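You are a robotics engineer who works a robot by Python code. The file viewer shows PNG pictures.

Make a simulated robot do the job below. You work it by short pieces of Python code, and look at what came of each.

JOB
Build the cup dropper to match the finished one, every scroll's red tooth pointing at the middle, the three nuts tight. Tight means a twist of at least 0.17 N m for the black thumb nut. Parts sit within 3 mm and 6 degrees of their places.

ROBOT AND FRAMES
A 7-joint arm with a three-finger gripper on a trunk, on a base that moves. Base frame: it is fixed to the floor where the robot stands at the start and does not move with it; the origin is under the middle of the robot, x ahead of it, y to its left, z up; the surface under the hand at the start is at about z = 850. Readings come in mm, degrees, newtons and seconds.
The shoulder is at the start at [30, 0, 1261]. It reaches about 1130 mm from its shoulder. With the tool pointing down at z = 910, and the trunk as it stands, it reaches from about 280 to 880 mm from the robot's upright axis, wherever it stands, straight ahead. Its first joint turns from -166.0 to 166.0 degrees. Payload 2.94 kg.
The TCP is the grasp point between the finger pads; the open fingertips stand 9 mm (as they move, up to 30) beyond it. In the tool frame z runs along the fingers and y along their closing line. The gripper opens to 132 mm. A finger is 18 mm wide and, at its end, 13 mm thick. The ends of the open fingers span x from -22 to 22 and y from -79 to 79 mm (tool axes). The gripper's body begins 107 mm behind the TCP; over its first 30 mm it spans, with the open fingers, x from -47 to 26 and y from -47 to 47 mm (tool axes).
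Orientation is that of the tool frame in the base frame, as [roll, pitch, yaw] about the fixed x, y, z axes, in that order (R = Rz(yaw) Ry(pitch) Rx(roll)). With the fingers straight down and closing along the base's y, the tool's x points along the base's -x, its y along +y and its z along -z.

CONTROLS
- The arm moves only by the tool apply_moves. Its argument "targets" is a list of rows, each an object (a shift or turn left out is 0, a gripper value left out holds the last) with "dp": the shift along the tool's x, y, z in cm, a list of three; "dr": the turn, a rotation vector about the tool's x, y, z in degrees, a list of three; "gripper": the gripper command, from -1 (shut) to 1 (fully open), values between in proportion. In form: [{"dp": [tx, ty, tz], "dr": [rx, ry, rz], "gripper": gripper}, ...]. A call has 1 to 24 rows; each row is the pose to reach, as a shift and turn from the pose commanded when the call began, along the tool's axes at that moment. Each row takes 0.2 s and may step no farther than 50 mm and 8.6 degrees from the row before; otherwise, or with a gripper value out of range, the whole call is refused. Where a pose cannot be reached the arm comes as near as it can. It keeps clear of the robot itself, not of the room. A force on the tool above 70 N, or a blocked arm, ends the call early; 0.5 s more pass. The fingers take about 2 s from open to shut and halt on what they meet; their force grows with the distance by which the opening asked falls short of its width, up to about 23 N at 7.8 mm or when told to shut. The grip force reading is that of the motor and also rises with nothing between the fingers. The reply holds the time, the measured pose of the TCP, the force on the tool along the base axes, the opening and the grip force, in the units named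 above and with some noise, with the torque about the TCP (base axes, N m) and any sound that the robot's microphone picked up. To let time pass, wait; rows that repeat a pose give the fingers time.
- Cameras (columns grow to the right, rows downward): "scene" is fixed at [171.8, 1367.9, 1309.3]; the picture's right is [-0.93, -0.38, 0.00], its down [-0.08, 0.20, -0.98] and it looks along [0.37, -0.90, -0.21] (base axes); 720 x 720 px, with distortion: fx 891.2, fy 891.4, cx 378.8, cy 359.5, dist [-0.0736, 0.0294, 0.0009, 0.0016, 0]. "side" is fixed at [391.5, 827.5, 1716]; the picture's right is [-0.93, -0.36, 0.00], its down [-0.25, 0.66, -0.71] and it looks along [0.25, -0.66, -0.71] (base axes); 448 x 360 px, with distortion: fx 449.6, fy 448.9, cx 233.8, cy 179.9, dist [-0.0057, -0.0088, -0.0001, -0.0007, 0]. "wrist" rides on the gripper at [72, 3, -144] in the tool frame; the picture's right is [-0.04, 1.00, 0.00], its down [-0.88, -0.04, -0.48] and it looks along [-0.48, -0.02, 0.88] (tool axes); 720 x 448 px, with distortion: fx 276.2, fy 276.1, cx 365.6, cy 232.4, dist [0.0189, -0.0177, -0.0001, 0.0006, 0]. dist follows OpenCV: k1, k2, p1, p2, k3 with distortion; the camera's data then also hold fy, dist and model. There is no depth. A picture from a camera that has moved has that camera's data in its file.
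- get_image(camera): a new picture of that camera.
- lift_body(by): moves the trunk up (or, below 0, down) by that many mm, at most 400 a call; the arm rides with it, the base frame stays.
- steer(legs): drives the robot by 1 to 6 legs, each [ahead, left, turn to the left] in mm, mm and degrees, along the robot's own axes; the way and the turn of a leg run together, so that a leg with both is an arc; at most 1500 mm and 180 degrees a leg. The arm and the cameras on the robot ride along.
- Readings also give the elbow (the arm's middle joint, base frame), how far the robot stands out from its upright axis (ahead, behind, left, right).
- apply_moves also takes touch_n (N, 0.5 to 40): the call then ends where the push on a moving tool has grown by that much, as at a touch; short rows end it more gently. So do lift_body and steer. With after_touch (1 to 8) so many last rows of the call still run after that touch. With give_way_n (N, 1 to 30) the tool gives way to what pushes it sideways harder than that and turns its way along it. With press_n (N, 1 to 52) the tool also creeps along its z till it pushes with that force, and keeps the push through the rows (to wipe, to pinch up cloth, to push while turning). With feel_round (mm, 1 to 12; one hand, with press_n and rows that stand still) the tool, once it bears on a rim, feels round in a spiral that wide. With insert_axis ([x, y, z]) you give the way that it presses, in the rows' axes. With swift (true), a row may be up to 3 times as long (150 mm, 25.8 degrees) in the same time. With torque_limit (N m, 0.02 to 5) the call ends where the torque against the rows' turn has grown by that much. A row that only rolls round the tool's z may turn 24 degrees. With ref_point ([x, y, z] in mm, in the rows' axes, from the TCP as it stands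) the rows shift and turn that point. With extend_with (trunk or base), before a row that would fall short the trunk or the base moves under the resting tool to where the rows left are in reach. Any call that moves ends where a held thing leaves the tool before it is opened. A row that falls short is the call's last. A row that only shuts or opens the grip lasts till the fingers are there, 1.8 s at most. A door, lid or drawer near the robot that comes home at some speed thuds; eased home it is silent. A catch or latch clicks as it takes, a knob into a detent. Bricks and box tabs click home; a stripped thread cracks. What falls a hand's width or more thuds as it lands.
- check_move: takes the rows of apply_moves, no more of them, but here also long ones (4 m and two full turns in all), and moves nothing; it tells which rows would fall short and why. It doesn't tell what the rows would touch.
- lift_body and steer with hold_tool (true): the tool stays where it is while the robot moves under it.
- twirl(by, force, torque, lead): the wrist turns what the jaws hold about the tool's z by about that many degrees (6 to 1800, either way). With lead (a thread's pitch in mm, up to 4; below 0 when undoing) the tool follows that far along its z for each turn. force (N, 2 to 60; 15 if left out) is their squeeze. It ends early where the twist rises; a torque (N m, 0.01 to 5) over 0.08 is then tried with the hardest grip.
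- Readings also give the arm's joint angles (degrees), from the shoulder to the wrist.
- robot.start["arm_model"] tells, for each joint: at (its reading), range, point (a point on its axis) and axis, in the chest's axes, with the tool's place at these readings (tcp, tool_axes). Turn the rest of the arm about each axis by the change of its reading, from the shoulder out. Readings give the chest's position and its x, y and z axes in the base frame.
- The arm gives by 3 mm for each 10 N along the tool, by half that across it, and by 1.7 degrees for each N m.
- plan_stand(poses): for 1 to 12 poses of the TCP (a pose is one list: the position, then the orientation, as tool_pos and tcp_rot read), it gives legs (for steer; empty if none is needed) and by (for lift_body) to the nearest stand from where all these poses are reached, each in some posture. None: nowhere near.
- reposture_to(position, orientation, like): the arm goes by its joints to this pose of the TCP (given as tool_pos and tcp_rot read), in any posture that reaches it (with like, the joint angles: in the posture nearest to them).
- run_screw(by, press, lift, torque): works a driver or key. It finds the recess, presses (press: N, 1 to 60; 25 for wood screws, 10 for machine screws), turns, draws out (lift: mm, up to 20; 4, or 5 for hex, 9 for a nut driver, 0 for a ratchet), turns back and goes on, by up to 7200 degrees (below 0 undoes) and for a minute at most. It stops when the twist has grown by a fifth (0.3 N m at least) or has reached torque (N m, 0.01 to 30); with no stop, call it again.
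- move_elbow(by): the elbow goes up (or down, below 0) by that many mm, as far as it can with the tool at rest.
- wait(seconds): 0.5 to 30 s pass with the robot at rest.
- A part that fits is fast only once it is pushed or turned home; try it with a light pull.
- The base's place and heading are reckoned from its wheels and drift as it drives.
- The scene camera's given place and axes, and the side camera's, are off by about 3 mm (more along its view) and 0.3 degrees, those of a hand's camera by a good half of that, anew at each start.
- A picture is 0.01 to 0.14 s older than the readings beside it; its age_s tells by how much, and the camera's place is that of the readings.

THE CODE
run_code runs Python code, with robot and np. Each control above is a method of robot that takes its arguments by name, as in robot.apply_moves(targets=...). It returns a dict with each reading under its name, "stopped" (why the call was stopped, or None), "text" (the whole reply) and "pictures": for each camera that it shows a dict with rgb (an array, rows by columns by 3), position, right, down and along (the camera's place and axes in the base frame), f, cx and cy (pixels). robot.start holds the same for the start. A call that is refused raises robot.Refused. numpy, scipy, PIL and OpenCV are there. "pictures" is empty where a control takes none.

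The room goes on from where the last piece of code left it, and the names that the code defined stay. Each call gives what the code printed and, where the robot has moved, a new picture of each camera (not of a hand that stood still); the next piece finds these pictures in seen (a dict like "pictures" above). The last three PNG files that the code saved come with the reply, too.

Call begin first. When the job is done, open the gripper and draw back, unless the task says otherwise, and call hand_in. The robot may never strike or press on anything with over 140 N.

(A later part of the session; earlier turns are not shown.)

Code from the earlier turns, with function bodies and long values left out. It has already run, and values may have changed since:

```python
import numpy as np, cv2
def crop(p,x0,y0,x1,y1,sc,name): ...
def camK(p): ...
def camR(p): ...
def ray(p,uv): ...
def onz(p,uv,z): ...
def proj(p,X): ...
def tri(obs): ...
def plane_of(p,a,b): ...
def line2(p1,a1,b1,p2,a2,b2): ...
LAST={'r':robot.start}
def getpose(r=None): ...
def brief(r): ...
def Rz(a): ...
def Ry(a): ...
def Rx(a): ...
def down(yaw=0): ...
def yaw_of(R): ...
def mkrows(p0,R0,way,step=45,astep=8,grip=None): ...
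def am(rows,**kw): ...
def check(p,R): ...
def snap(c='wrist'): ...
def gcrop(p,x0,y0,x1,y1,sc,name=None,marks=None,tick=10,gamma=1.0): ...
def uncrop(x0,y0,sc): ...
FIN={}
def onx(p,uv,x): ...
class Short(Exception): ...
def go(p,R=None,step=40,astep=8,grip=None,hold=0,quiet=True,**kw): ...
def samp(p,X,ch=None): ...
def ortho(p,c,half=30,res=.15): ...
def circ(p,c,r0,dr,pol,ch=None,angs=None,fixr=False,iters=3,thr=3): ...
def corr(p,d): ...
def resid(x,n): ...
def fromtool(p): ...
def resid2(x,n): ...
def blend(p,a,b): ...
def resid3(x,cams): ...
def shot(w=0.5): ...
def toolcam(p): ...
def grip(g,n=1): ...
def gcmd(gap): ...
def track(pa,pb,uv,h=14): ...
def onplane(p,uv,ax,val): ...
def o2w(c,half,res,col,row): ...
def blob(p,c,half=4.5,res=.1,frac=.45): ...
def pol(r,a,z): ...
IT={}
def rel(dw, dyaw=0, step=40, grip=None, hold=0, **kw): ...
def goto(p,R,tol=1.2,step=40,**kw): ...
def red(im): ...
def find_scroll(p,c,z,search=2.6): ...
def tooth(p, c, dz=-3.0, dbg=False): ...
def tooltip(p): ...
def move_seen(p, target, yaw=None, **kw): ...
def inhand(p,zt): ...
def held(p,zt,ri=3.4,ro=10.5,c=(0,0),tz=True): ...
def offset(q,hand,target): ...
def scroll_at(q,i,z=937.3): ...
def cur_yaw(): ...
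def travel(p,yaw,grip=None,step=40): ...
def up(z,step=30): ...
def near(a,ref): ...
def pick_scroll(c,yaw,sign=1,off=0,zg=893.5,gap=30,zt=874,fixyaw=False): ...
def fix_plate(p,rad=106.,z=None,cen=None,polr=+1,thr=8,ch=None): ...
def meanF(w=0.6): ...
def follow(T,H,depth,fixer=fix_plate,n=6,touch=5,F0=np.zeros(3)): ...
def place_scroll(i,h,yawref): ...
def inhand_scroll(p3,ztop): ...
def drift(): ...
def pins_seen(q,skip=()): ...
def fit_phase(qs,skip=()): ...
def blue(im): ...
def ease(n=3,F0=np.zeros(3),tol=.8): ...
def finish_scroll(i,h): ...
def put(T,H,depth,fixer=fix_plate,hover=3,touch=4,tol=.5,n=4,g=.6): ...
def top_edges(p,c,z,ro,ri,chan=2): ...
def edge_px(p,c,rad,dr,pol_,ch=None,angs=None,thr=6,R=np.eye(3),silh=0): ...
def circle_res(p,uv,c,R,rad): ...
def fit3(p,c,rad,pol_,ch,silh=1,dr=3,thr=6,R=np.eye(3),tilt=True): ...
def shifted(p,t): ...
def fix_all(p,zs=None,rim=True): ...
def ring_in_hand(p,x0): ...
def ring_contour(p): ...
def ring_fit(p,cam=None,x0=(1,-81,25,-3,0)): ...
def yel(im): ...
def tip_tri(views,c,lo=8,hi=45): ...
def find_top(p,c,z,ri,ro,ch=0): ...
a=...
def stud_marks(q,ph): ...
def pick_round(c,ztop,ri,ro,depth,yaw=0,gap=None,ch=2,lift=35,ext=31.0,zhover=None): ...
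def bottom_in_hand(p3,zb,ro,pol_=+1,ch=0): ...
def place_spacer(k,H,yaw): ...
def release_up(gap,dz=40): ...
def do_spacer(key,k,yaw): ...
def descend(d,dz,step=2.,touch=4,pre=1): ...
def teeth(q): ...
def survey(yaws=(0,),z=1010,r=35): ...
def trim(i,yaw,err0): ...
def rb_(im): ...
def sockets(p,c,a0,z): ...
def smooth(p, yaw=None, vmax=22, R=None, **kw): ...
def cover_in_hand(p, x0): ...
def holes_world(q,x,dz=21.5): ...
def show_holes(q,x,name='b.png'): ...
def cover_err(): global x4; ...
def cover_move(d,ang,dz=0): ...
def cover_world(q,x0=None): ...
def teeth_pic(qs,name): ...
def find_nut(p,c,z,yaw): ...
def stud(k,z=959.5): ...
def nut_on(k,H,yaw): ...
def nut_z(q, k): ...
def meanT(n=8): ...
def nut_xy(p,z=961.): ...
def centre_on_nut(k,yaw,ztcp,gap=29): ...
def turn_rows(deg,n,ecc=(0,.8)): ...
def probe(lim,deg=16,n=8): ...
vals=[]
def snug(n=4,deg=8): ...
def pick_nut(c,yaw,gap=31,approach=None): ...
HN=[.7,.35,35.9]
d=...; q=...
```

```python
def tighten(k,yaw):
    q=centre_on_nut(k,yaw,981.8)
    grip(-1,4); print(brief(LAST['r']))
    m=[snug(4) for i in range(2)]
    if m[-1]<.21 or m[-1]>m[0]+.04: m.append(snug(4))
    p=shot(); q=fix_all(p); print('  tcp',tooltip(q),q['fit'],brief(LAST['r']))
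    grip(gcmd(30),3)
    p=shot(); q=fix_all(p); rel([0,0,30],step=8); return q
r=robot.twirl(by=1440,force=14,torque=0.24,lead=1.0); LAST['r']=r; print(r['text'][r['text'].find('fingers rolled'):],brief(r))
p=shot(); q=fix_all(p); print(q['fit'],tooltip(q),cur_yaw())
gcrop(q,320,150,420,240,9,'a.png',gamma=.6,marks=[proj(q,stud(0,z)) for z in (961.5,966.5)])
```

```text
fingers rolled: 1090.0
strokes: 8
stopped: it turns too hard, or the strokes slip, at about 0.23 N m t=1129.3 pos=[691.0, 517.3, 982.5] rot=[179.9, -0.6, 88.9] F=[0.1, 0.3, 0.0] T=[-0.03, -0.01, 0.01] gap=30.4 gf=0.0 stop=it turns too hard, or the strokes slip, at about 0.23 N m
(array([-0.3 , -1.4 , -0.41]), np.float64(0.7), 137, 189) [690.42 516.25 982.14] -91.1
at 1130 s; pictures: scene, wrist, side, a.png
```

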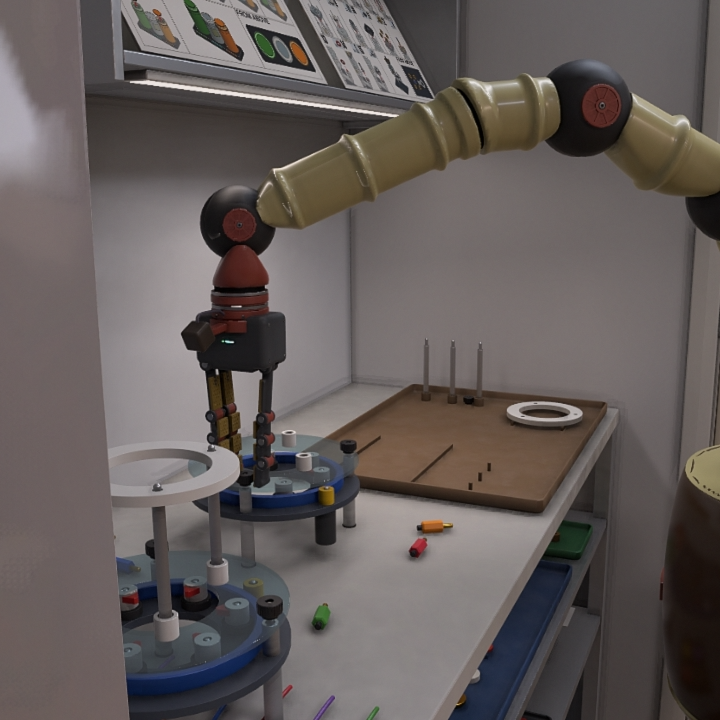

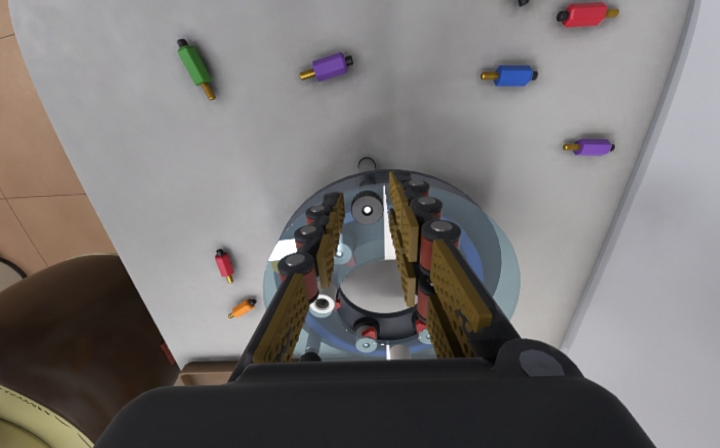

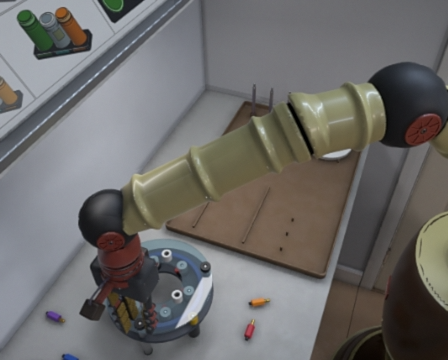

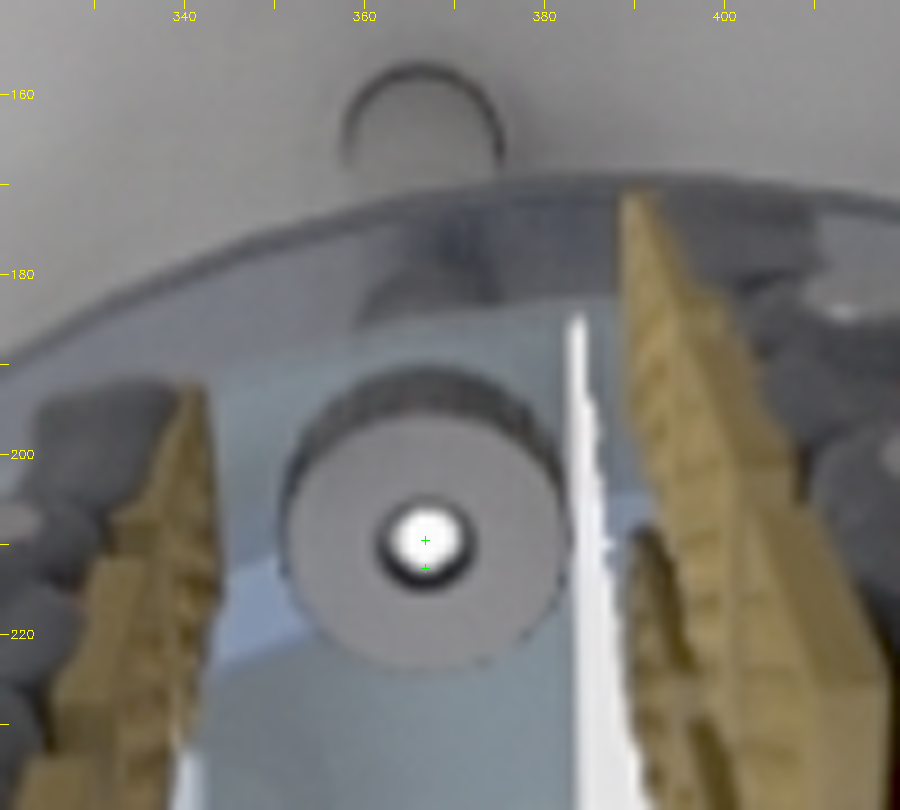

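```python
rel([0,0,18],step=6)
p0=getpose()[0]; travel(p0,135)
q=tighten(0,135); up(1020)
gcrop(snap('scene'),220,455,280,515,10,'b.png',gamma=.7)
```

```text
centre [ -0.23   0.57 -19.36] (array([ 0.36,  0.7 , 40.15]), 1.0) (array([ 0.59, -0.02, -0.34]), np.float64(0.3), 214, 266)
  centre [ 0.03 -0.39 -2.77] (array([ 1.1 ,  1.18, 23.57]), 1.0) (array([-0.44, -0.26,  0.04]), np.float64(0.29), 219, 251)
  centre [-0.75  0.11 -0.15] (array([ 0.04,  1.42, 20.95]), 1.0) (array([-0.13, -1.12,  0.8 ]), np.float64(0.22), 213, 249)
t=1145.9 pos=[691.1, 517.4, 981.4] rot=[-179.7, 0.0, -44.8] F=[-2.3, -3.1, 0.5] T=[-0.03, 0.02, 0.02] gap=19.3 gf=22.5 stop=None
  twist [0.17, 0.19, 0.25, 0.25] mean 0.215 F [-1.2, -1.4, 0.0] gap 19.3
  twist [0.26, 0.27, 0.31, 0.21] mean 0.262 F [1.4, -1.3, -0.2] gap 19.3
  twist [0.28, 0.29, 0.2, 0.24] mean 0.252 F [-2.3, 0.1, -0.2] gap 19.3
  tcp [691.29 516.18 980.64] (array([-0.93,  0.38, -0.53]), np.float64(0.07), 241, 340) t=1161.0 pos=[692.7, 515.9, 981.2] rot=[179.9, 0.1, -140.7] F=[-2.2, 1.1, 0.0] T=[-0.03, 0.14, 0.02] gap=19.3 gf=22.8 stop=None
at 1164 s; pictures: scene, wrist, side, b.png
```

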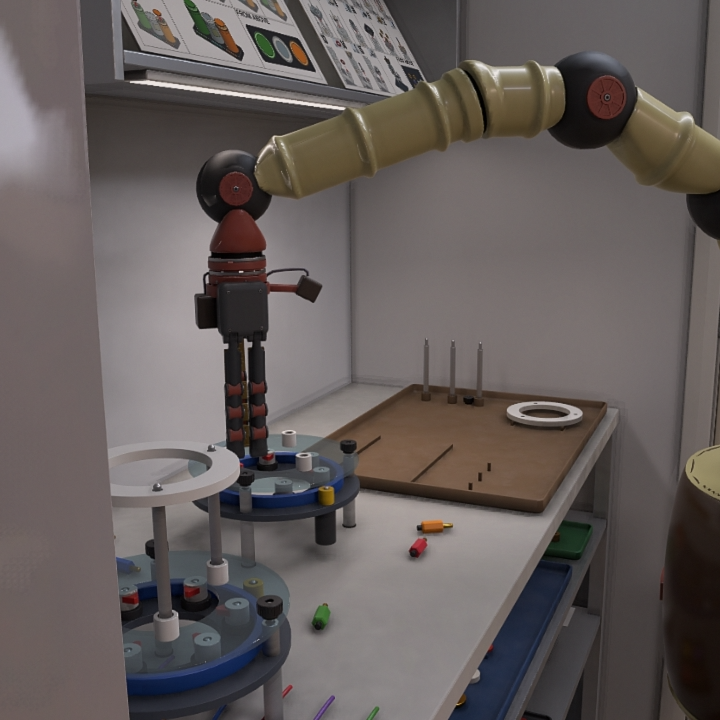

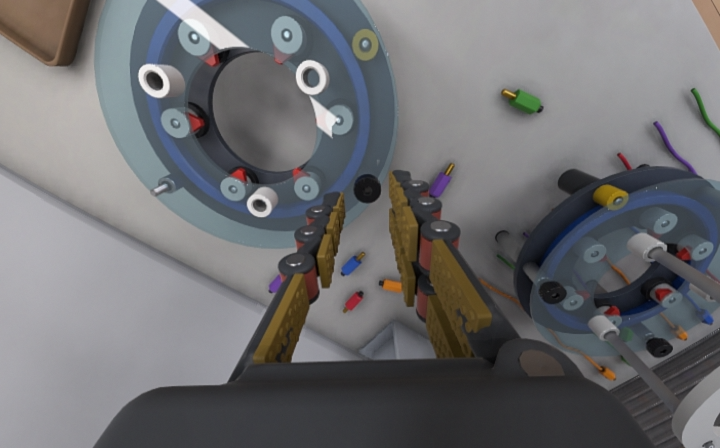

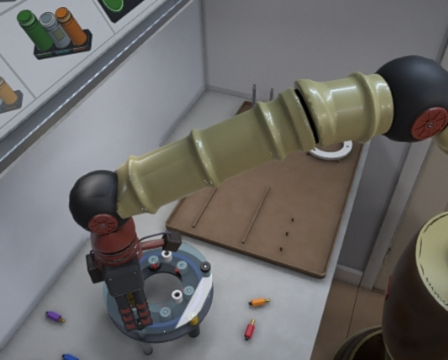

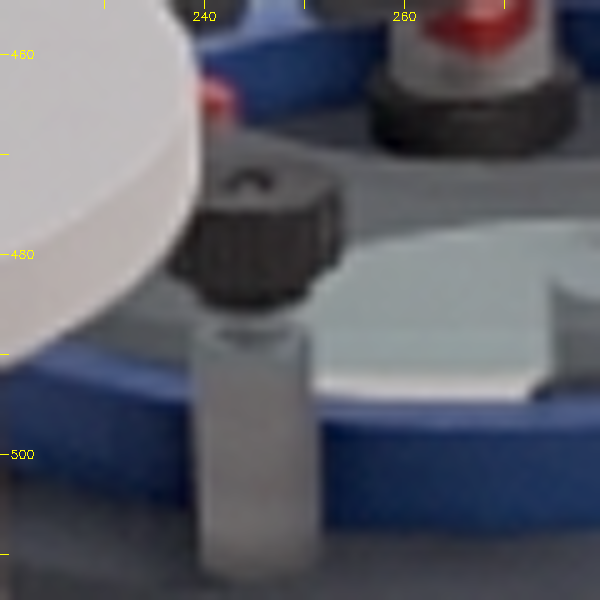

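```python
travel([650,-150,1020],-90,grip=gcmd(29)); go([650,-215,1020],down(-90)); goto([650,-215,925],down(-90),step=25)
pn=shot(); f=find_nut(pn,[650.1,-273],865.3,-90); print(f)
b=uncrop(260,170,6)
gcrop(pn,260,170,480,350,6,'b.png',gamma=.6,marks=[proj(pn,f[0])]+[proj(pn,[x,y,z]) for x,y in ((627.3,-267.5),(682.4,-268)) for z in (866,900)])
NC=f[0].copy()
up(1022); travel([NC[0],NC[1],1022],-180,step=25); goto([NC[0],NC[1],1020],down(-180))
pm=shot(); print(find_nut(pm,NC,865.3,0),tooltip(pm),LAST['r']['joint angles'])
gcrop(pm,300,110,440,260,7,'a.png',gamma=.6,marks=[proj(pm,NC)])
```

```text
(array([ 649.2, -274. ,  865.3]), np.float64(3.2), 1.0)
(array([ 649.84, -274.36,  865.3 ]), np.float64(3.43), 1.0) [ 648.55 -274.04 1020.62] [33.4, 27.3, 19.2, 66.8, -0.1, 66.4, 146.3]
at 1180 s; pictures: scene, wrist, side, b.png, a.png
```

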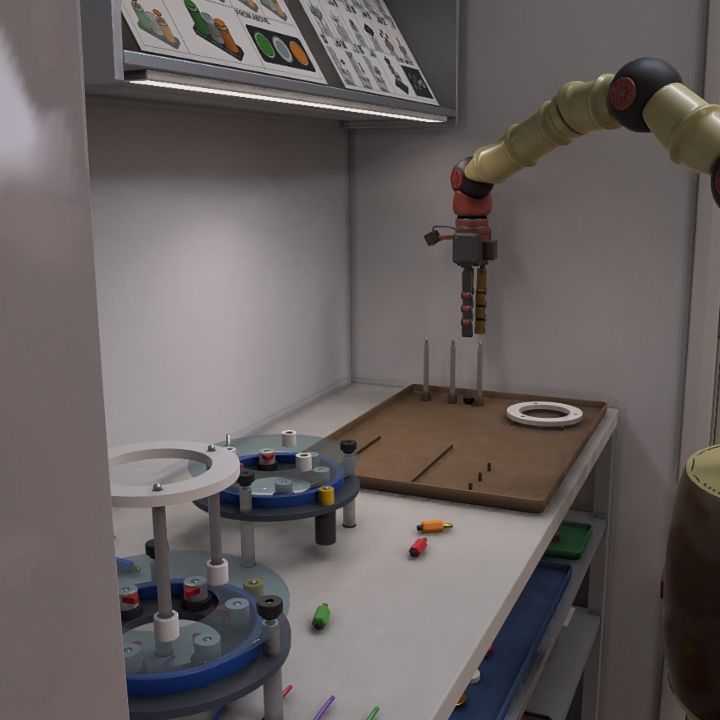

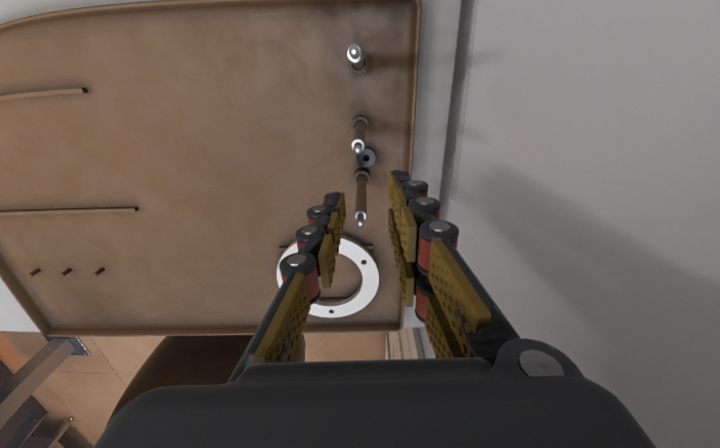

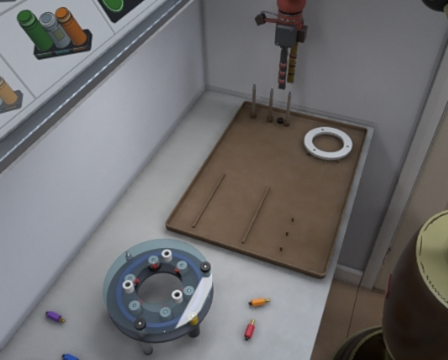

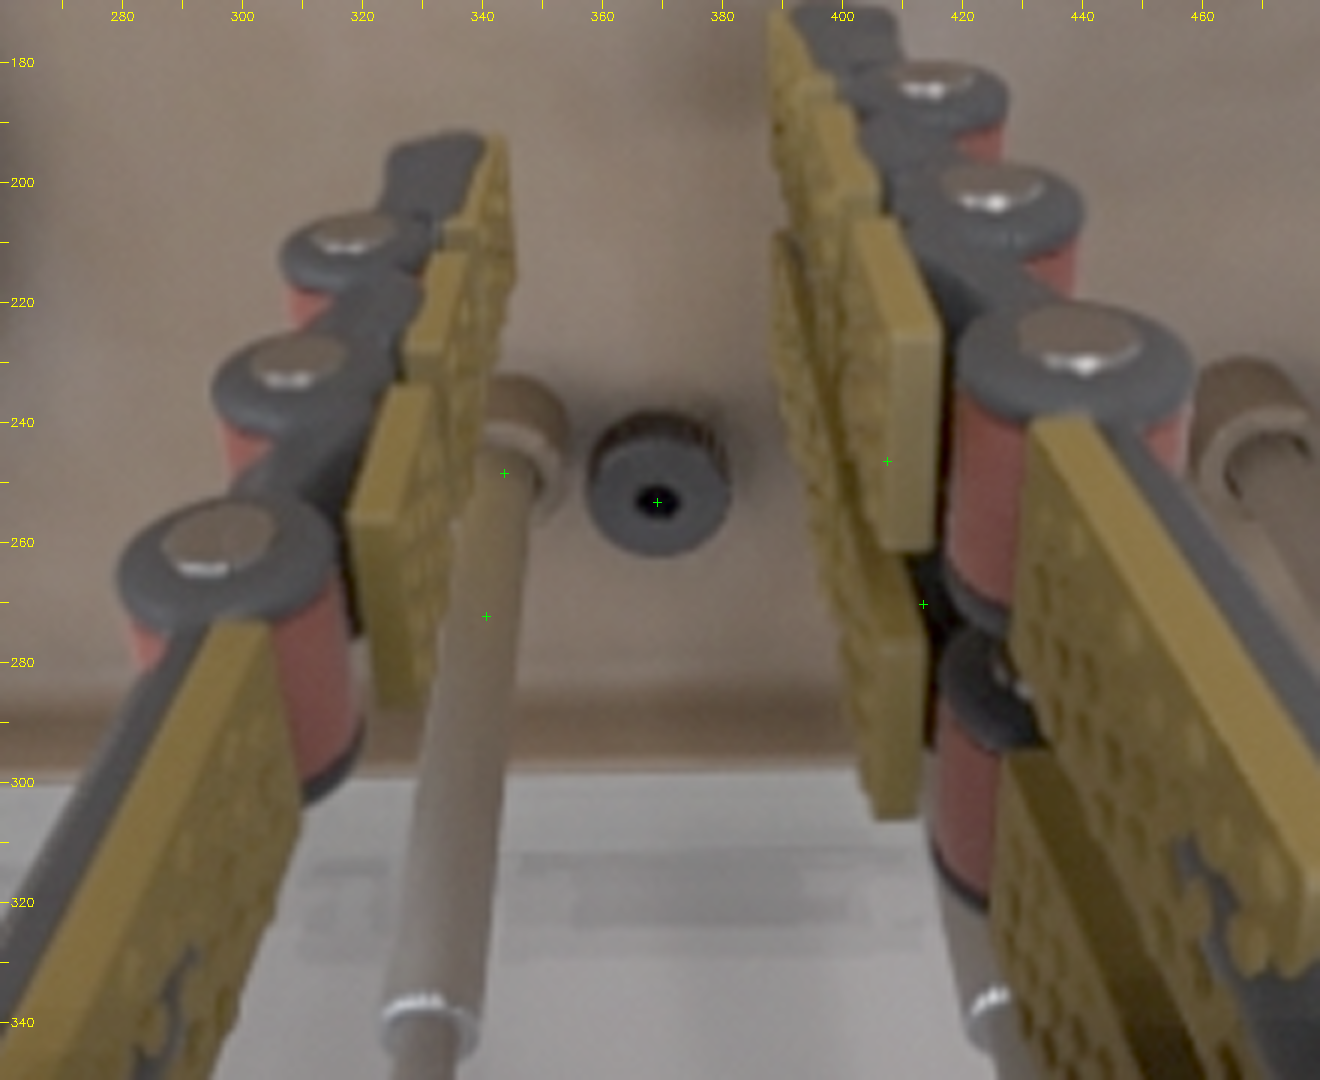

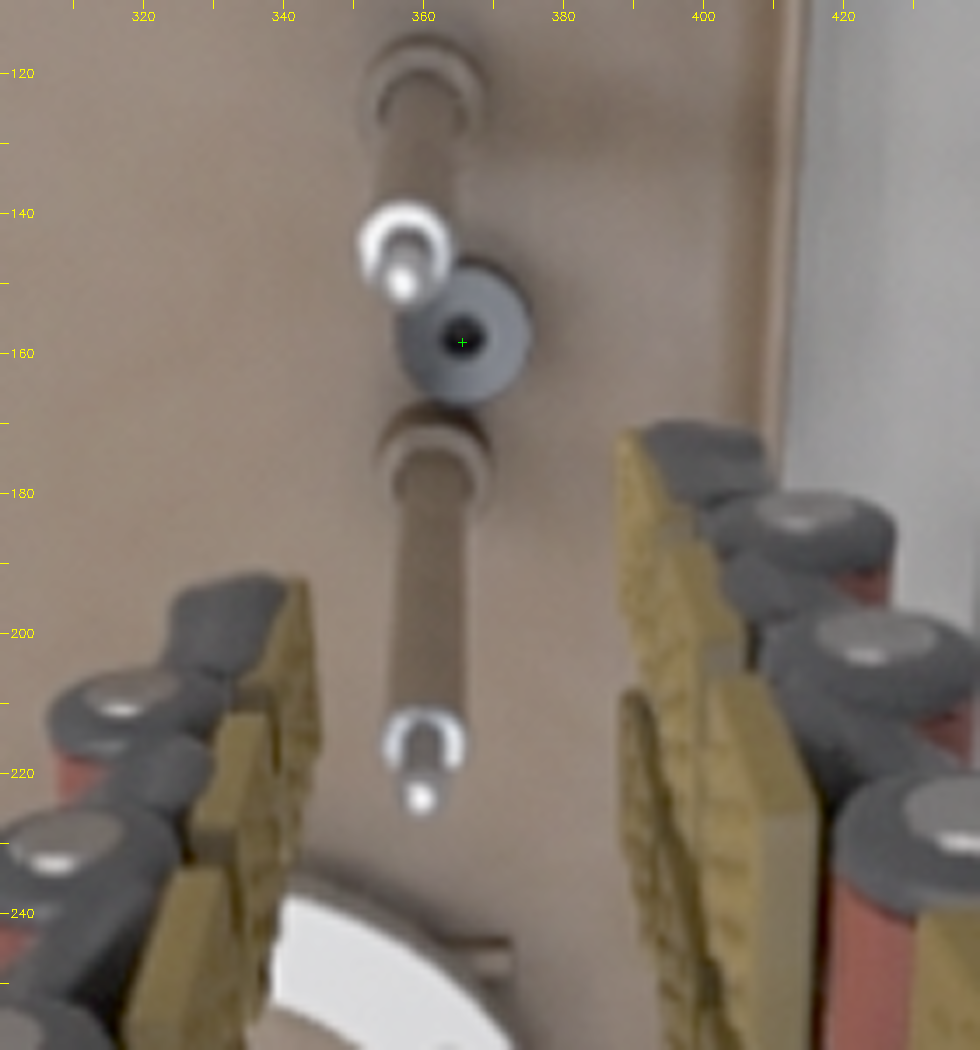

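```python
NC=np.array([649.6,-274.2,865.3])
r=move_seen(pm,[NC[0],NC[1],960],step=5,touch_n=4); print(brief(r)); assert not r['stopped']
r=go([NC[0],NC[1],903],down(-180),step=5,touch_n=4); print(brief(r)); assert not r['stopped']
p=shot(); tcx=tooltip(p)
f=circ(p,NC,10.6,2,-1,ch=2,angs=np.arange(-170,-10,4),fixr=True,thr=2); print(f,find_nut(p,NC,865.3,0),tcx)
gcrop(p,300,140,440,270,7,'a.png',gamma=.6,marks=[proj(p,NC),proj(p,NC+10.6*np.c_[np.cos(a),np.sin(a),0*a][::3])])
```

```text
t=1183.2 pos=[650.3, -273.0, 960.7] rot=[179.8, 0.2, 0.1] F=[0.8, 0.2, -0.1] T=[0.01, 0.02, 0.01] gap=29.1 gf=0.1 stop=None
t=1186.1 pos=[649.6, -274.3, 903.0] rot=[-179.7, -0.2, -0.1] F=[1.4, 0.4, 0.0] T=[0.0, -0.02, -0.01] gap=29.1 gf=0.1 stop=None
(array([ 649.62, -273.78,  865.3 ]), 10.6, 0.07547200208726235, 1.0) (array([ 649.49, -274.83,  865.3 ]), np.float64(3.27), 0.75) [ 649.1  -274.45  903.1 ]
at 1187 s; pictures: scene, wrist, side, a.png
```

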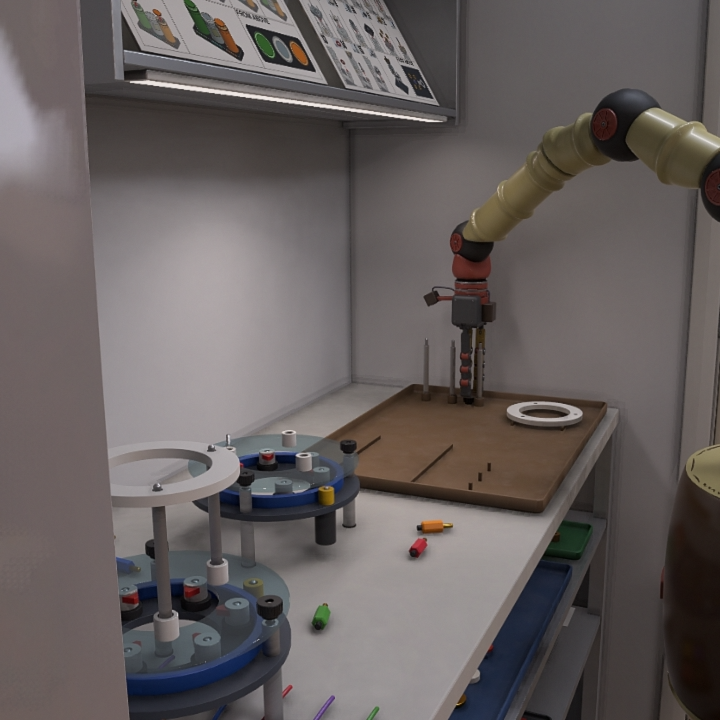

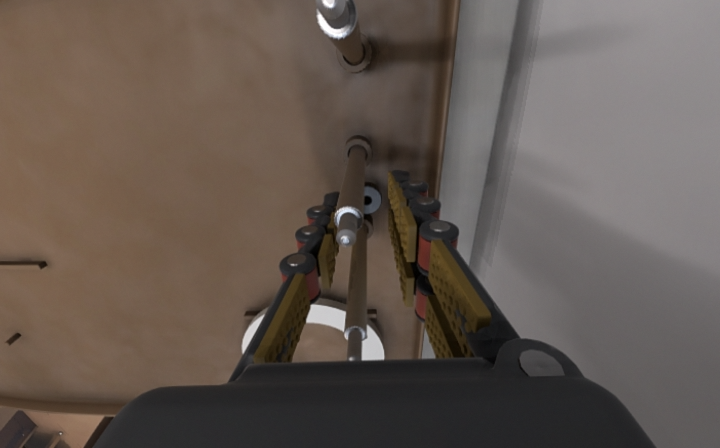

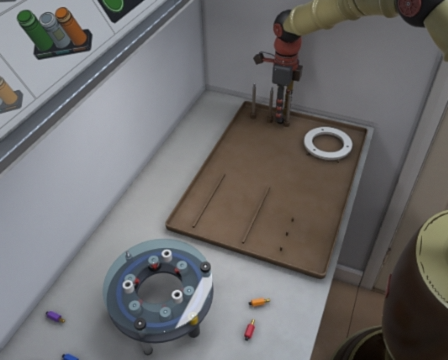

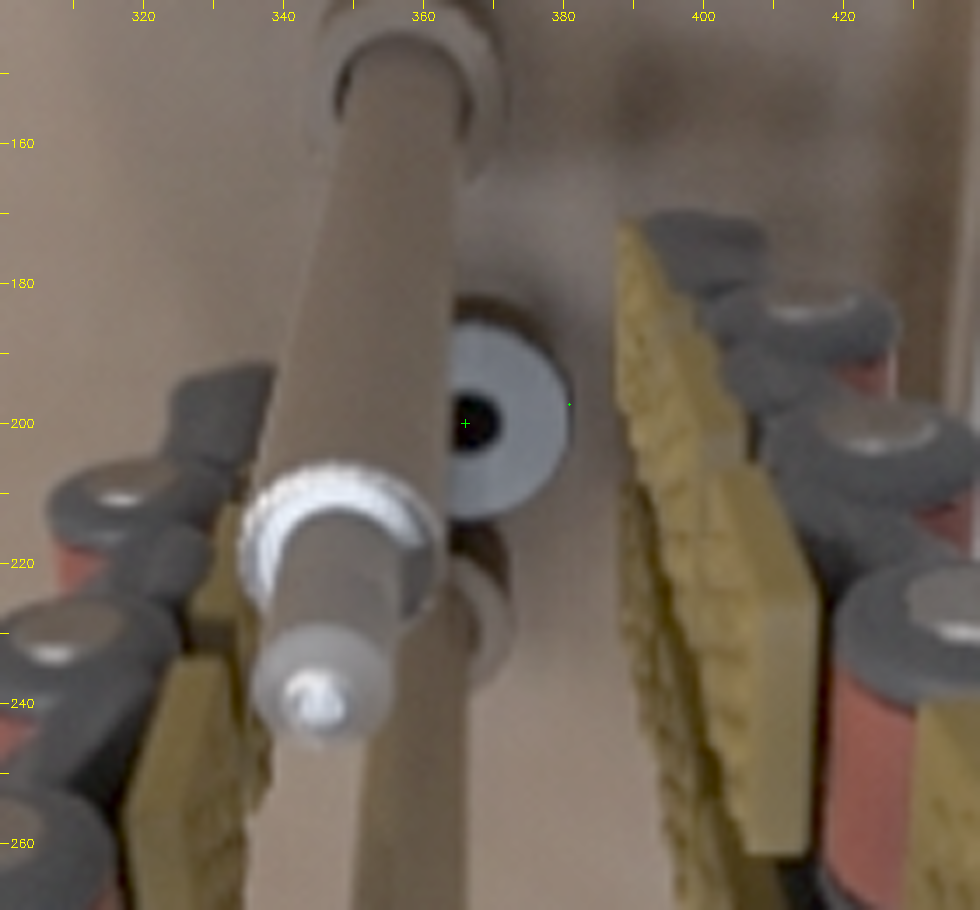

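```python
d=np.array([649.6,-274.0,887.5])-tcx
r=descend(d*.7,-d[2],step=2,touch=4); print(brief(r)); assert not r['stopped']
r=grip(-1,3); p2=shot(); z=tooltip(p2)[2]; print(brief(LAST['r']),z)
p0=getpose()[0]
r=go([p0[0]+1,p0[1]-1.5,1025],down(-180),step=7,touch_n=5); print(brief(r)); assert not r['stopped']
travel([650,-150,1025],-180); travel([650,50,1025],-90)
p3=shot(); f=find_nut(toolcam(p3),[0,.8],z-865.3,0); print('in hand',f)
HN=[float(np.clip(f[0][0],-1.5,1.5))*.8,float(f[0][1]),z-851.5]; print(HN)
gcrop(p3,325,160,410,250,7,'a.png',gamma=.6)
```

```text
t=1189.0 pos=[650.0, -274.1, 887.4] rot=[-179.7, -0.1, -0.1] F=[-0.1, 0.2, 0.3] T=[-0.01, 0.01, 0.0] gap=29.1 gf=0.1 stop=None
t=1190.9 pos=[649.8, -274.4, 887.4] rot=[-179.7, -0.1, -0.1] F=[0.7, -0.5, 0.0] T=[0.02, -0.03, 0.01] gap=19.5 gf=23.0 stop=None 887.6109328382921
t=1197.2 pos=[651.6, -277.8, 1024.9] rot=[-179.7, -0.1, -0.1] F=[0.2, 0.9, -0.8] T=[0.01, 0.0, -0.01] gap=19.5 gf=22.5 stop=None
in hand (array([ 0.68,  0.56, 22.31]), np.float64(3.17), 0.61)
[0.5438781557479824, 0.5589517609324686, np.float64(36.110932838292115)]
at 1203 s; pictures: scene, wrist, side, a.png
```

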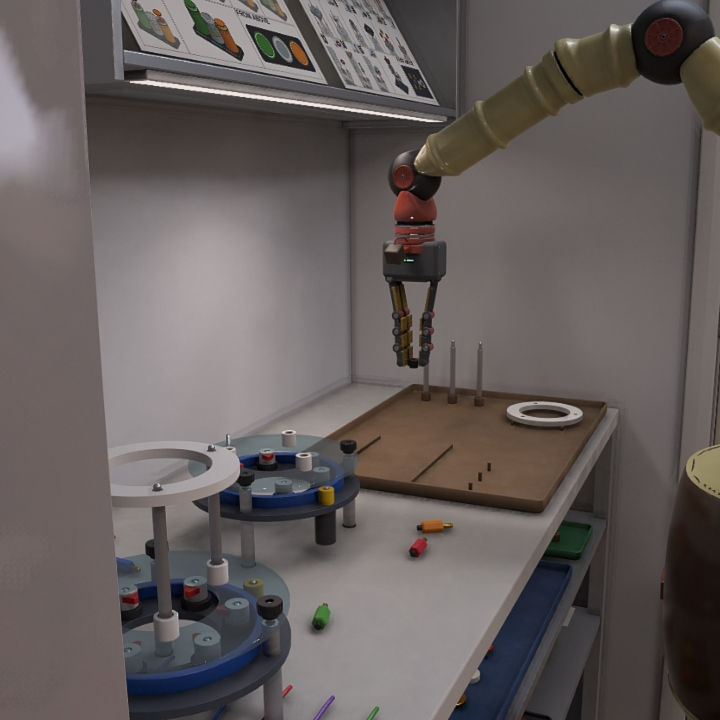

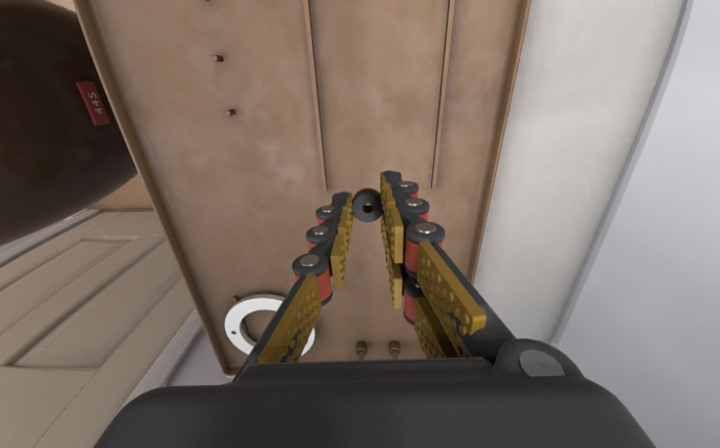

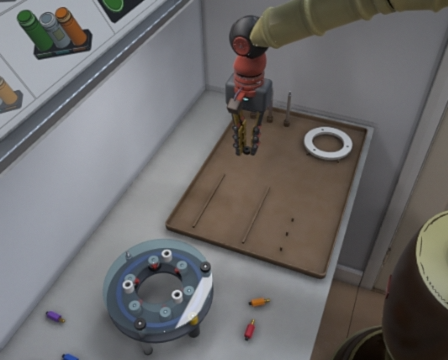

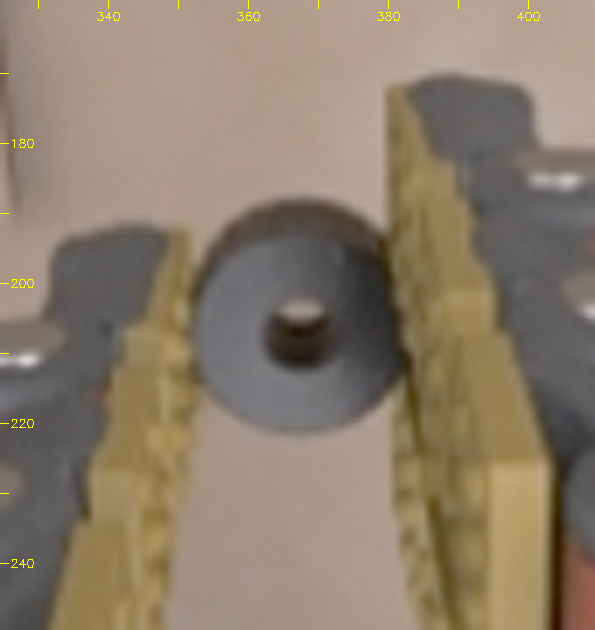

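```python
HN=[.6,.7,36.1]
d,q=nut_on(2,HN,-22)
if d[2]<5.5: d,q=follow(stud(2),HN,8.5,fixer=fix_all,n=3,touch=4)
print(d,brief(LAST['r']))
if 6<d[2]<10:
    r=descend([0,0],3,step=.4,touch=4,pre=0); print(brief(r))
    r=robot.twirl(by=1440,force=14,torque=0.24,lead=1.0); LAST['r']=r; print(r['text'][r['text'].find('fingers rolled'):],brief(r))
    p=shot(); q=fix_all(p); print(q['fit'],tooltip(q),cur_yaw())
gcrop(q,320,150,420,240,9,'a.png',gamma=.6,marks=[proj(q,stud(2,z)) for z in (961.5,966.5)])
```

```text
(array([ 0.04,  0.08, -0.3 ]), np.float64(0.19), 224, 270)
  off [-0.34 -0.93 -9.35] (array([ 0.01,  0.06, -0.29]), np.float64(0.18), 220, 269)
  off [ 0.58 -0.03 -3.35] (array([ 0.23, -0.08, -0.62]), np.float64(0.13), 201, 255)
  in [ 0.09 -0.14  6.92] t=1214.3 pos=[792.7, 384.6, 988.0] rot=[-179.6, 0.2, 157.9] F=[0.6, -0.9, -1.4] T=[-0.03, -0.03, 0.03] gap=19.5 gf=22.6 stop=None None
[ 0.09 -0.14  6.92] t=1214.3 pos=[792.7, 384.6, 988.0] rot=[-179.6, 0.2, 157.9] F=[0.6, -0.9, -1.4] T=[-0.03, -0.03, 0.03] gap=19.5 gf=22.6 stop=None
t=1216.0 pos=[793.6, 385.5, 988.2] rot=[-179.6, 0.2, 157.9] F=[2.1, -1.9, 0.0] T=[-0.01, -0.01, -0.04] gap=19.5 gf=23.0 stop=stopped in row 6: the force on the tool changed by as much as was asked; the commanded pose now lies on the row's line, as far along as the tool got
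fingers rolled: 1065.0
strokes: 9
stopped: it turns too hard, or the strokes slip, at about 0.19 N m t=1288.7 pos=[792.2, 385.9, 983.6] rot=[-178.9, -0.7, 160.6] F=[0.0, -0.3, 0.2] T=[0.02, 0.0, 0.03] gap=29.3 gf=0.0 stop=it turns too hard, or the strokes slip, at about 0.19 N m
(array([0.25, 0.58, 0.25]), np.float64(0.3), 196, 249) [792.62 386.03 984.21] -19.400000000000016
at 1289 s; pictures: scene, wrist, side, a.png
```

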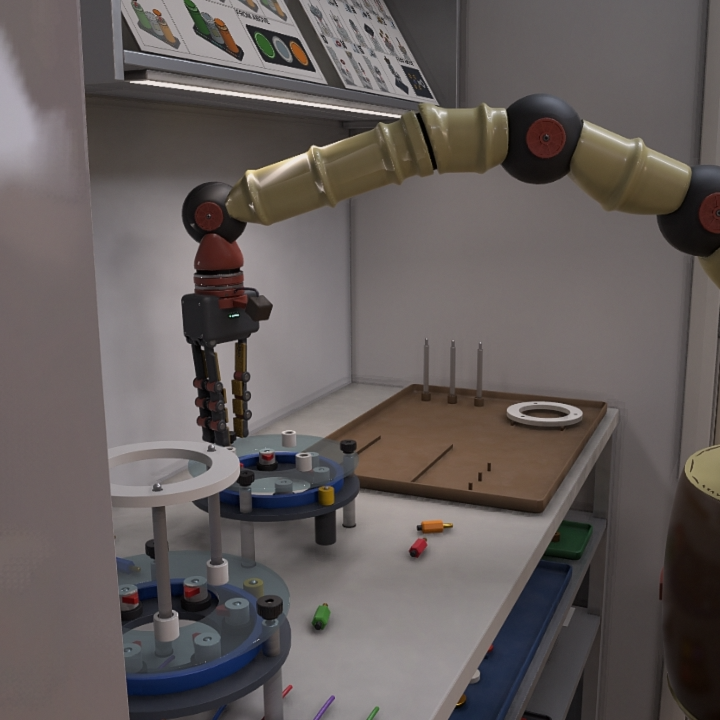

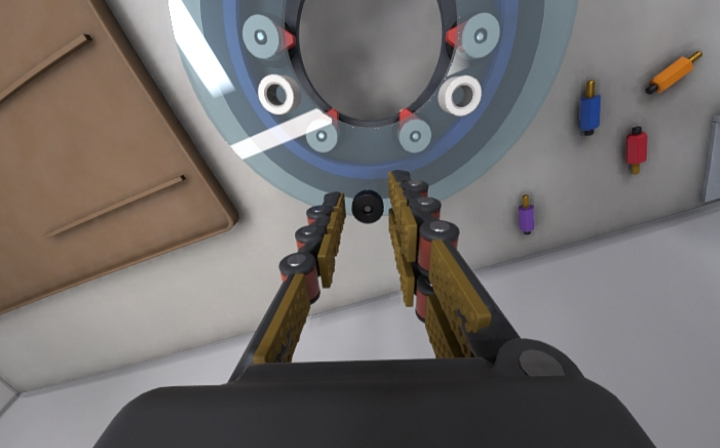

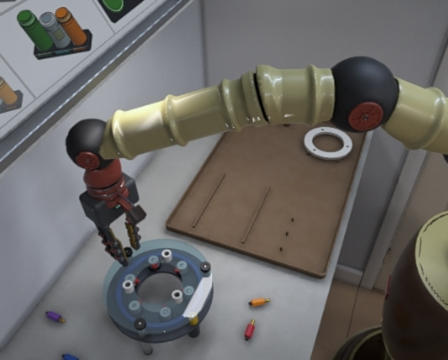

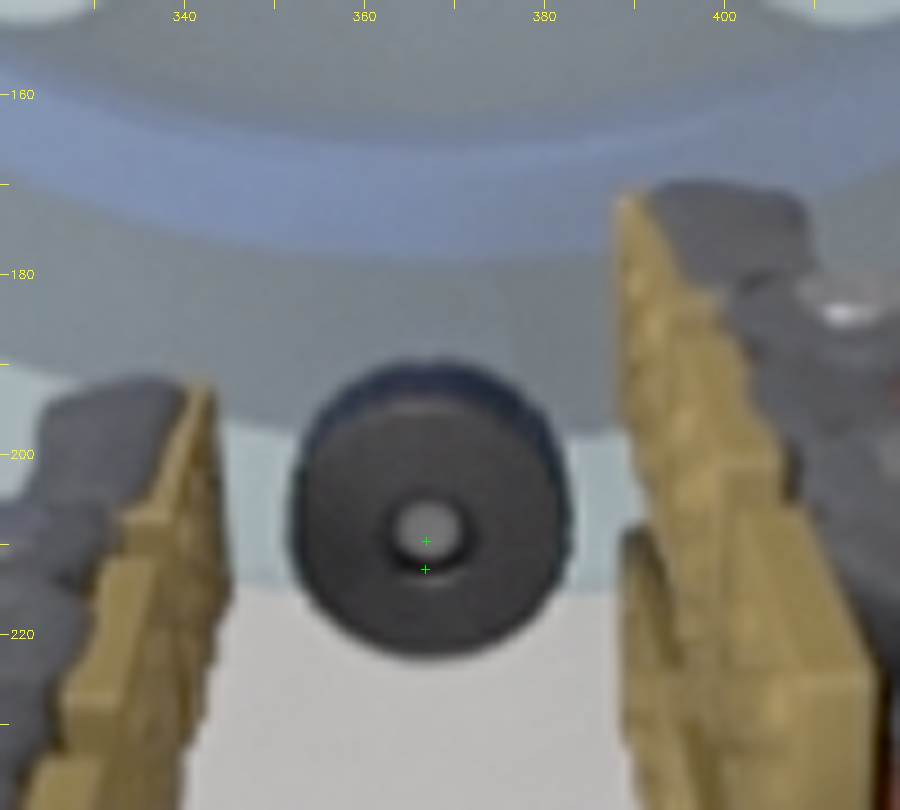

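```python
rel([0,0,18],step=6); p0=getpose()[0]; travel(p0,25)
q=tighten(2,25); up(1015)
def recheck(k,yaw):
    T=stud(k); travel([T[0],T[1],1015],yaw,grip=gcmd(29)); goto([T[0],T[1],1000],down(yaw))
    q=centre_on_nut(k,yaw,981.8); grip(-1,4)
    m=snug(6); grip(gcmd(30),3); rel([0,0,30],step=8); up(1015); return m
recheck(1,170); recheck(0,130)
```

```text
centre [  0.35  -0.34 -19.92] (array([ 0.34,  0.77, 40.72]), 1.0) (array([ 0.42,  0.49, -0.03]), np.float64(0.29), 222, 289)
  centre [-0.2  -0.3  -2.66] (array([ 0.87,  1.02, 23.46]), 1.0) (array([0.05, 0.76, 0.36]), np.float64(0.34), 210, 281)
  centre [-0.53 -0.26 -0.13] (array([ 1.06,  1.13, 20.93]), 1.0) (array([ 0.09, -0.29,  0.06]), np.float64(0.31), 206, 286)
t=1299.0 pos=[792.1, 384.7, 981.1] rot=[-179.8, -0.4, -155.0] F=[0.8, -3.1, -0.7] T=[0.04, 0.02, 0.06] gap=19.8 gf=22.8 stop=None
  twist [0.13, 0.17, 0.19, 0.18] mean 0.168 F [-0.9, 2.7, -0.2] gap 19.8
  twist [0.14, 0.09, 0.2, 0.2] mean 0.158 F [-0.9, 5.3, 0.1] gap 19.1
  twist [0.27, 0.27, 0.24, 0.13] mean 0.228 F [3.0, 3.5, -0.6] gap 19.1
  tcp [792.49 386.2  982.83] (array([0.03, 1.1 , 1.66]), np.float64(-0.1), 195, 281) t=1315.2 pos=[792.8, 385.2, 980.8] rot=[180.0, -0.2, 109.1] F=[3.1, 3.8, -0.1] T=[0.11, 0.09, 0.06] gap=19.1 gf=22.9 stop=None
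  centre [ -0.65   1.1  -18.53] (array([-0.55, -0.22, 39.33]), 1.0) (array([ 0.63, -0.17,  1.48]), np.float64(0.3), 201, 321)
  centre [-1.05  0.43 -1.21] (array([-0.53,  0.32, 22.01]), 1.0) (array([ 0.03, -0.28,  0.64]), np.float64(0.21), 196, 306)
  centre [-0.8   0.23  0.06] (array([-0.37,  0.42, 20.74]), 1.0) (array([ 0.58, -0.  ,  0.96]), np.float64(0.23), 161, 297)
  twist [0.17, 0.31, 0.3, 0.3, 0.2, 0.22] mean 0.25 F [2.4, 1.0, 0.3] gap 18.9
  centre [ -0.17   0.41 -17.83] (array([ 0.33,  0.72, 38.63]), 1.0) (array([ 0.55, -0.02, -0.41]), np.float64(0.27), 200, 248)
  centre [ 0.3   0.23 -2.53] (array([ 0.8 ,  0.39, 23.33]), 1.0) (array([-0.74, -0.29,  0.12]), np.float64(0.28), 207, 238)
  centre [ 0.41 -0.27  0.07] (array([ 1.17,  0.66, 20.73]), 1.0) (array([-0.24,  0.27, -0.44]), np.float64(0.3), 200, 234)
  twist [0.22, 0.21, 0.17, 0.14, 0.22, 0.16] mean 0.187 F [1.3, 1.0, 0.6] gap 19.1
at 1366 s; pictures: scene, wrist, side
```

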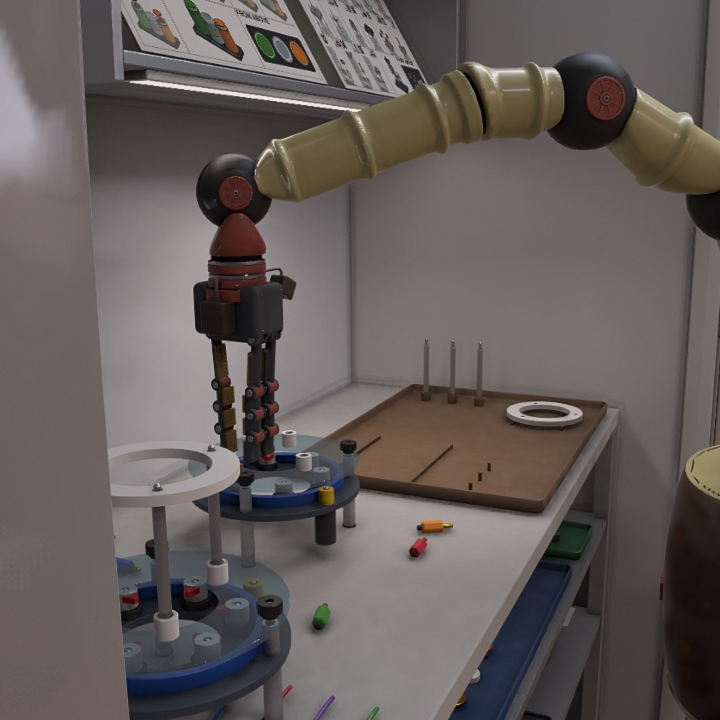

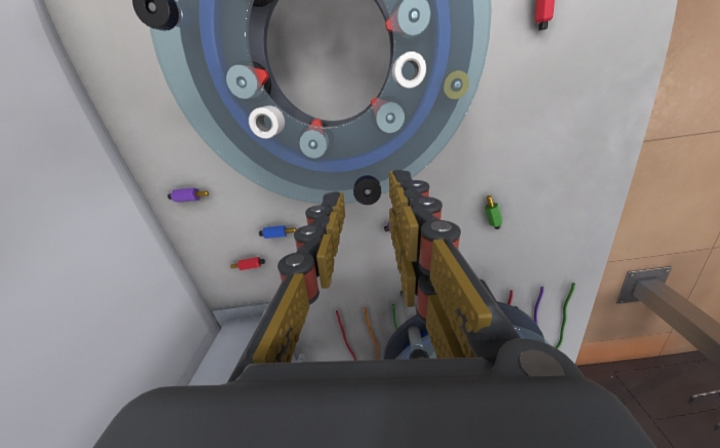

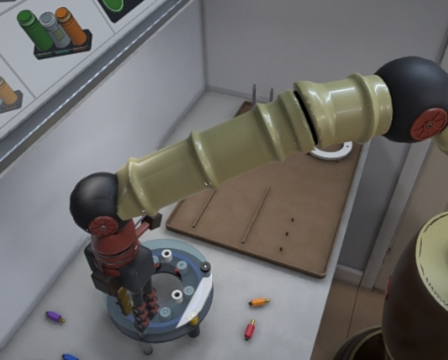

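```python
print(getpose())
print(FIN)
print(IT)
```

```text
(array([ 692.2,  517. , 1016.6]), array([[-0.13, -0.99, -0.  ],
       [-0.99,  0.13,  0.  ],
       [ 0.  ,  0.  , -1.  ]]))
{'nut1': array([509.91, 782.93, 961.93]), 'pinion': array([568.1 , 708.77, 934.27]), 'pinA': array([662.77, 774.2 , 937.66]), 'pinB': array([654.46, 835.32, 936.54]), 'pinC': array([613.41, 736.05, 938.98]), 'pinD': array([555.14, 759.07, 939.29]), 'pinE': array([546.78, 819.23, 938.34]), 'pinF': array([595.41, 858.49, 937.82]), 'rod1': array([ 582.85,  745.89, 1074.91]), 'rod2': array([ 569.54,  841.36, 1074.05]), 'sock1': array([582.81, 744.56, 965.99]), 'sock2': array([569.15, 840.81, 964.78])}
{'scE': array([ 717.16, -236.7 ,  870.05]), 'scF': array([ 741.46, -304.25,  871.05]), 'nutC': array([ 650.14, -273.85,  863.01]), 'pinion': array([ 613.06, -239.37,  863.28]), 'rod2': array([ 682.42, -269.26,  973.47]), 'rod3': array([ 737.52, -269.89,  973.67]), 'rod1': array([ 627.28, -268.63,  973.45]), 'scC': array([434.37, -53.43, 871.7 ]), 'scD': array([440.54, -94.26, 872.34]), 'nutB': array([506.71, -46.42, 862.64]), 'nutA': array([481.59, 205.69, 860.62]), 'h1': array([ 431.18, -214.72,  864.55]), 'h2': array([ 516.68, -266.48,  864.54]), 'h3': array([ 518.87, -166.4 ,  863.39])}
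at 1366 s; pictures: none, as the robot has not moved
```

```python
from PIL import Image
sc=robot.get_image(camera='scene')['pictures']['scene']; sd=robot.get_image(camera='side')['pictures']['side']
Image.fromarray(sc['rgb']).resize((1440,1440),Image.LANCZOS).save('sc.png')
Image.fromarray(sd['rgb']).resize((1344,1080),Image.LANCZOS).save('sd.png')
print(proj(sc,np.array([605,797,1000.])))
```

```text
[158.93 545.55]
at 1366 s; pictures: sc.png, sd.png
```

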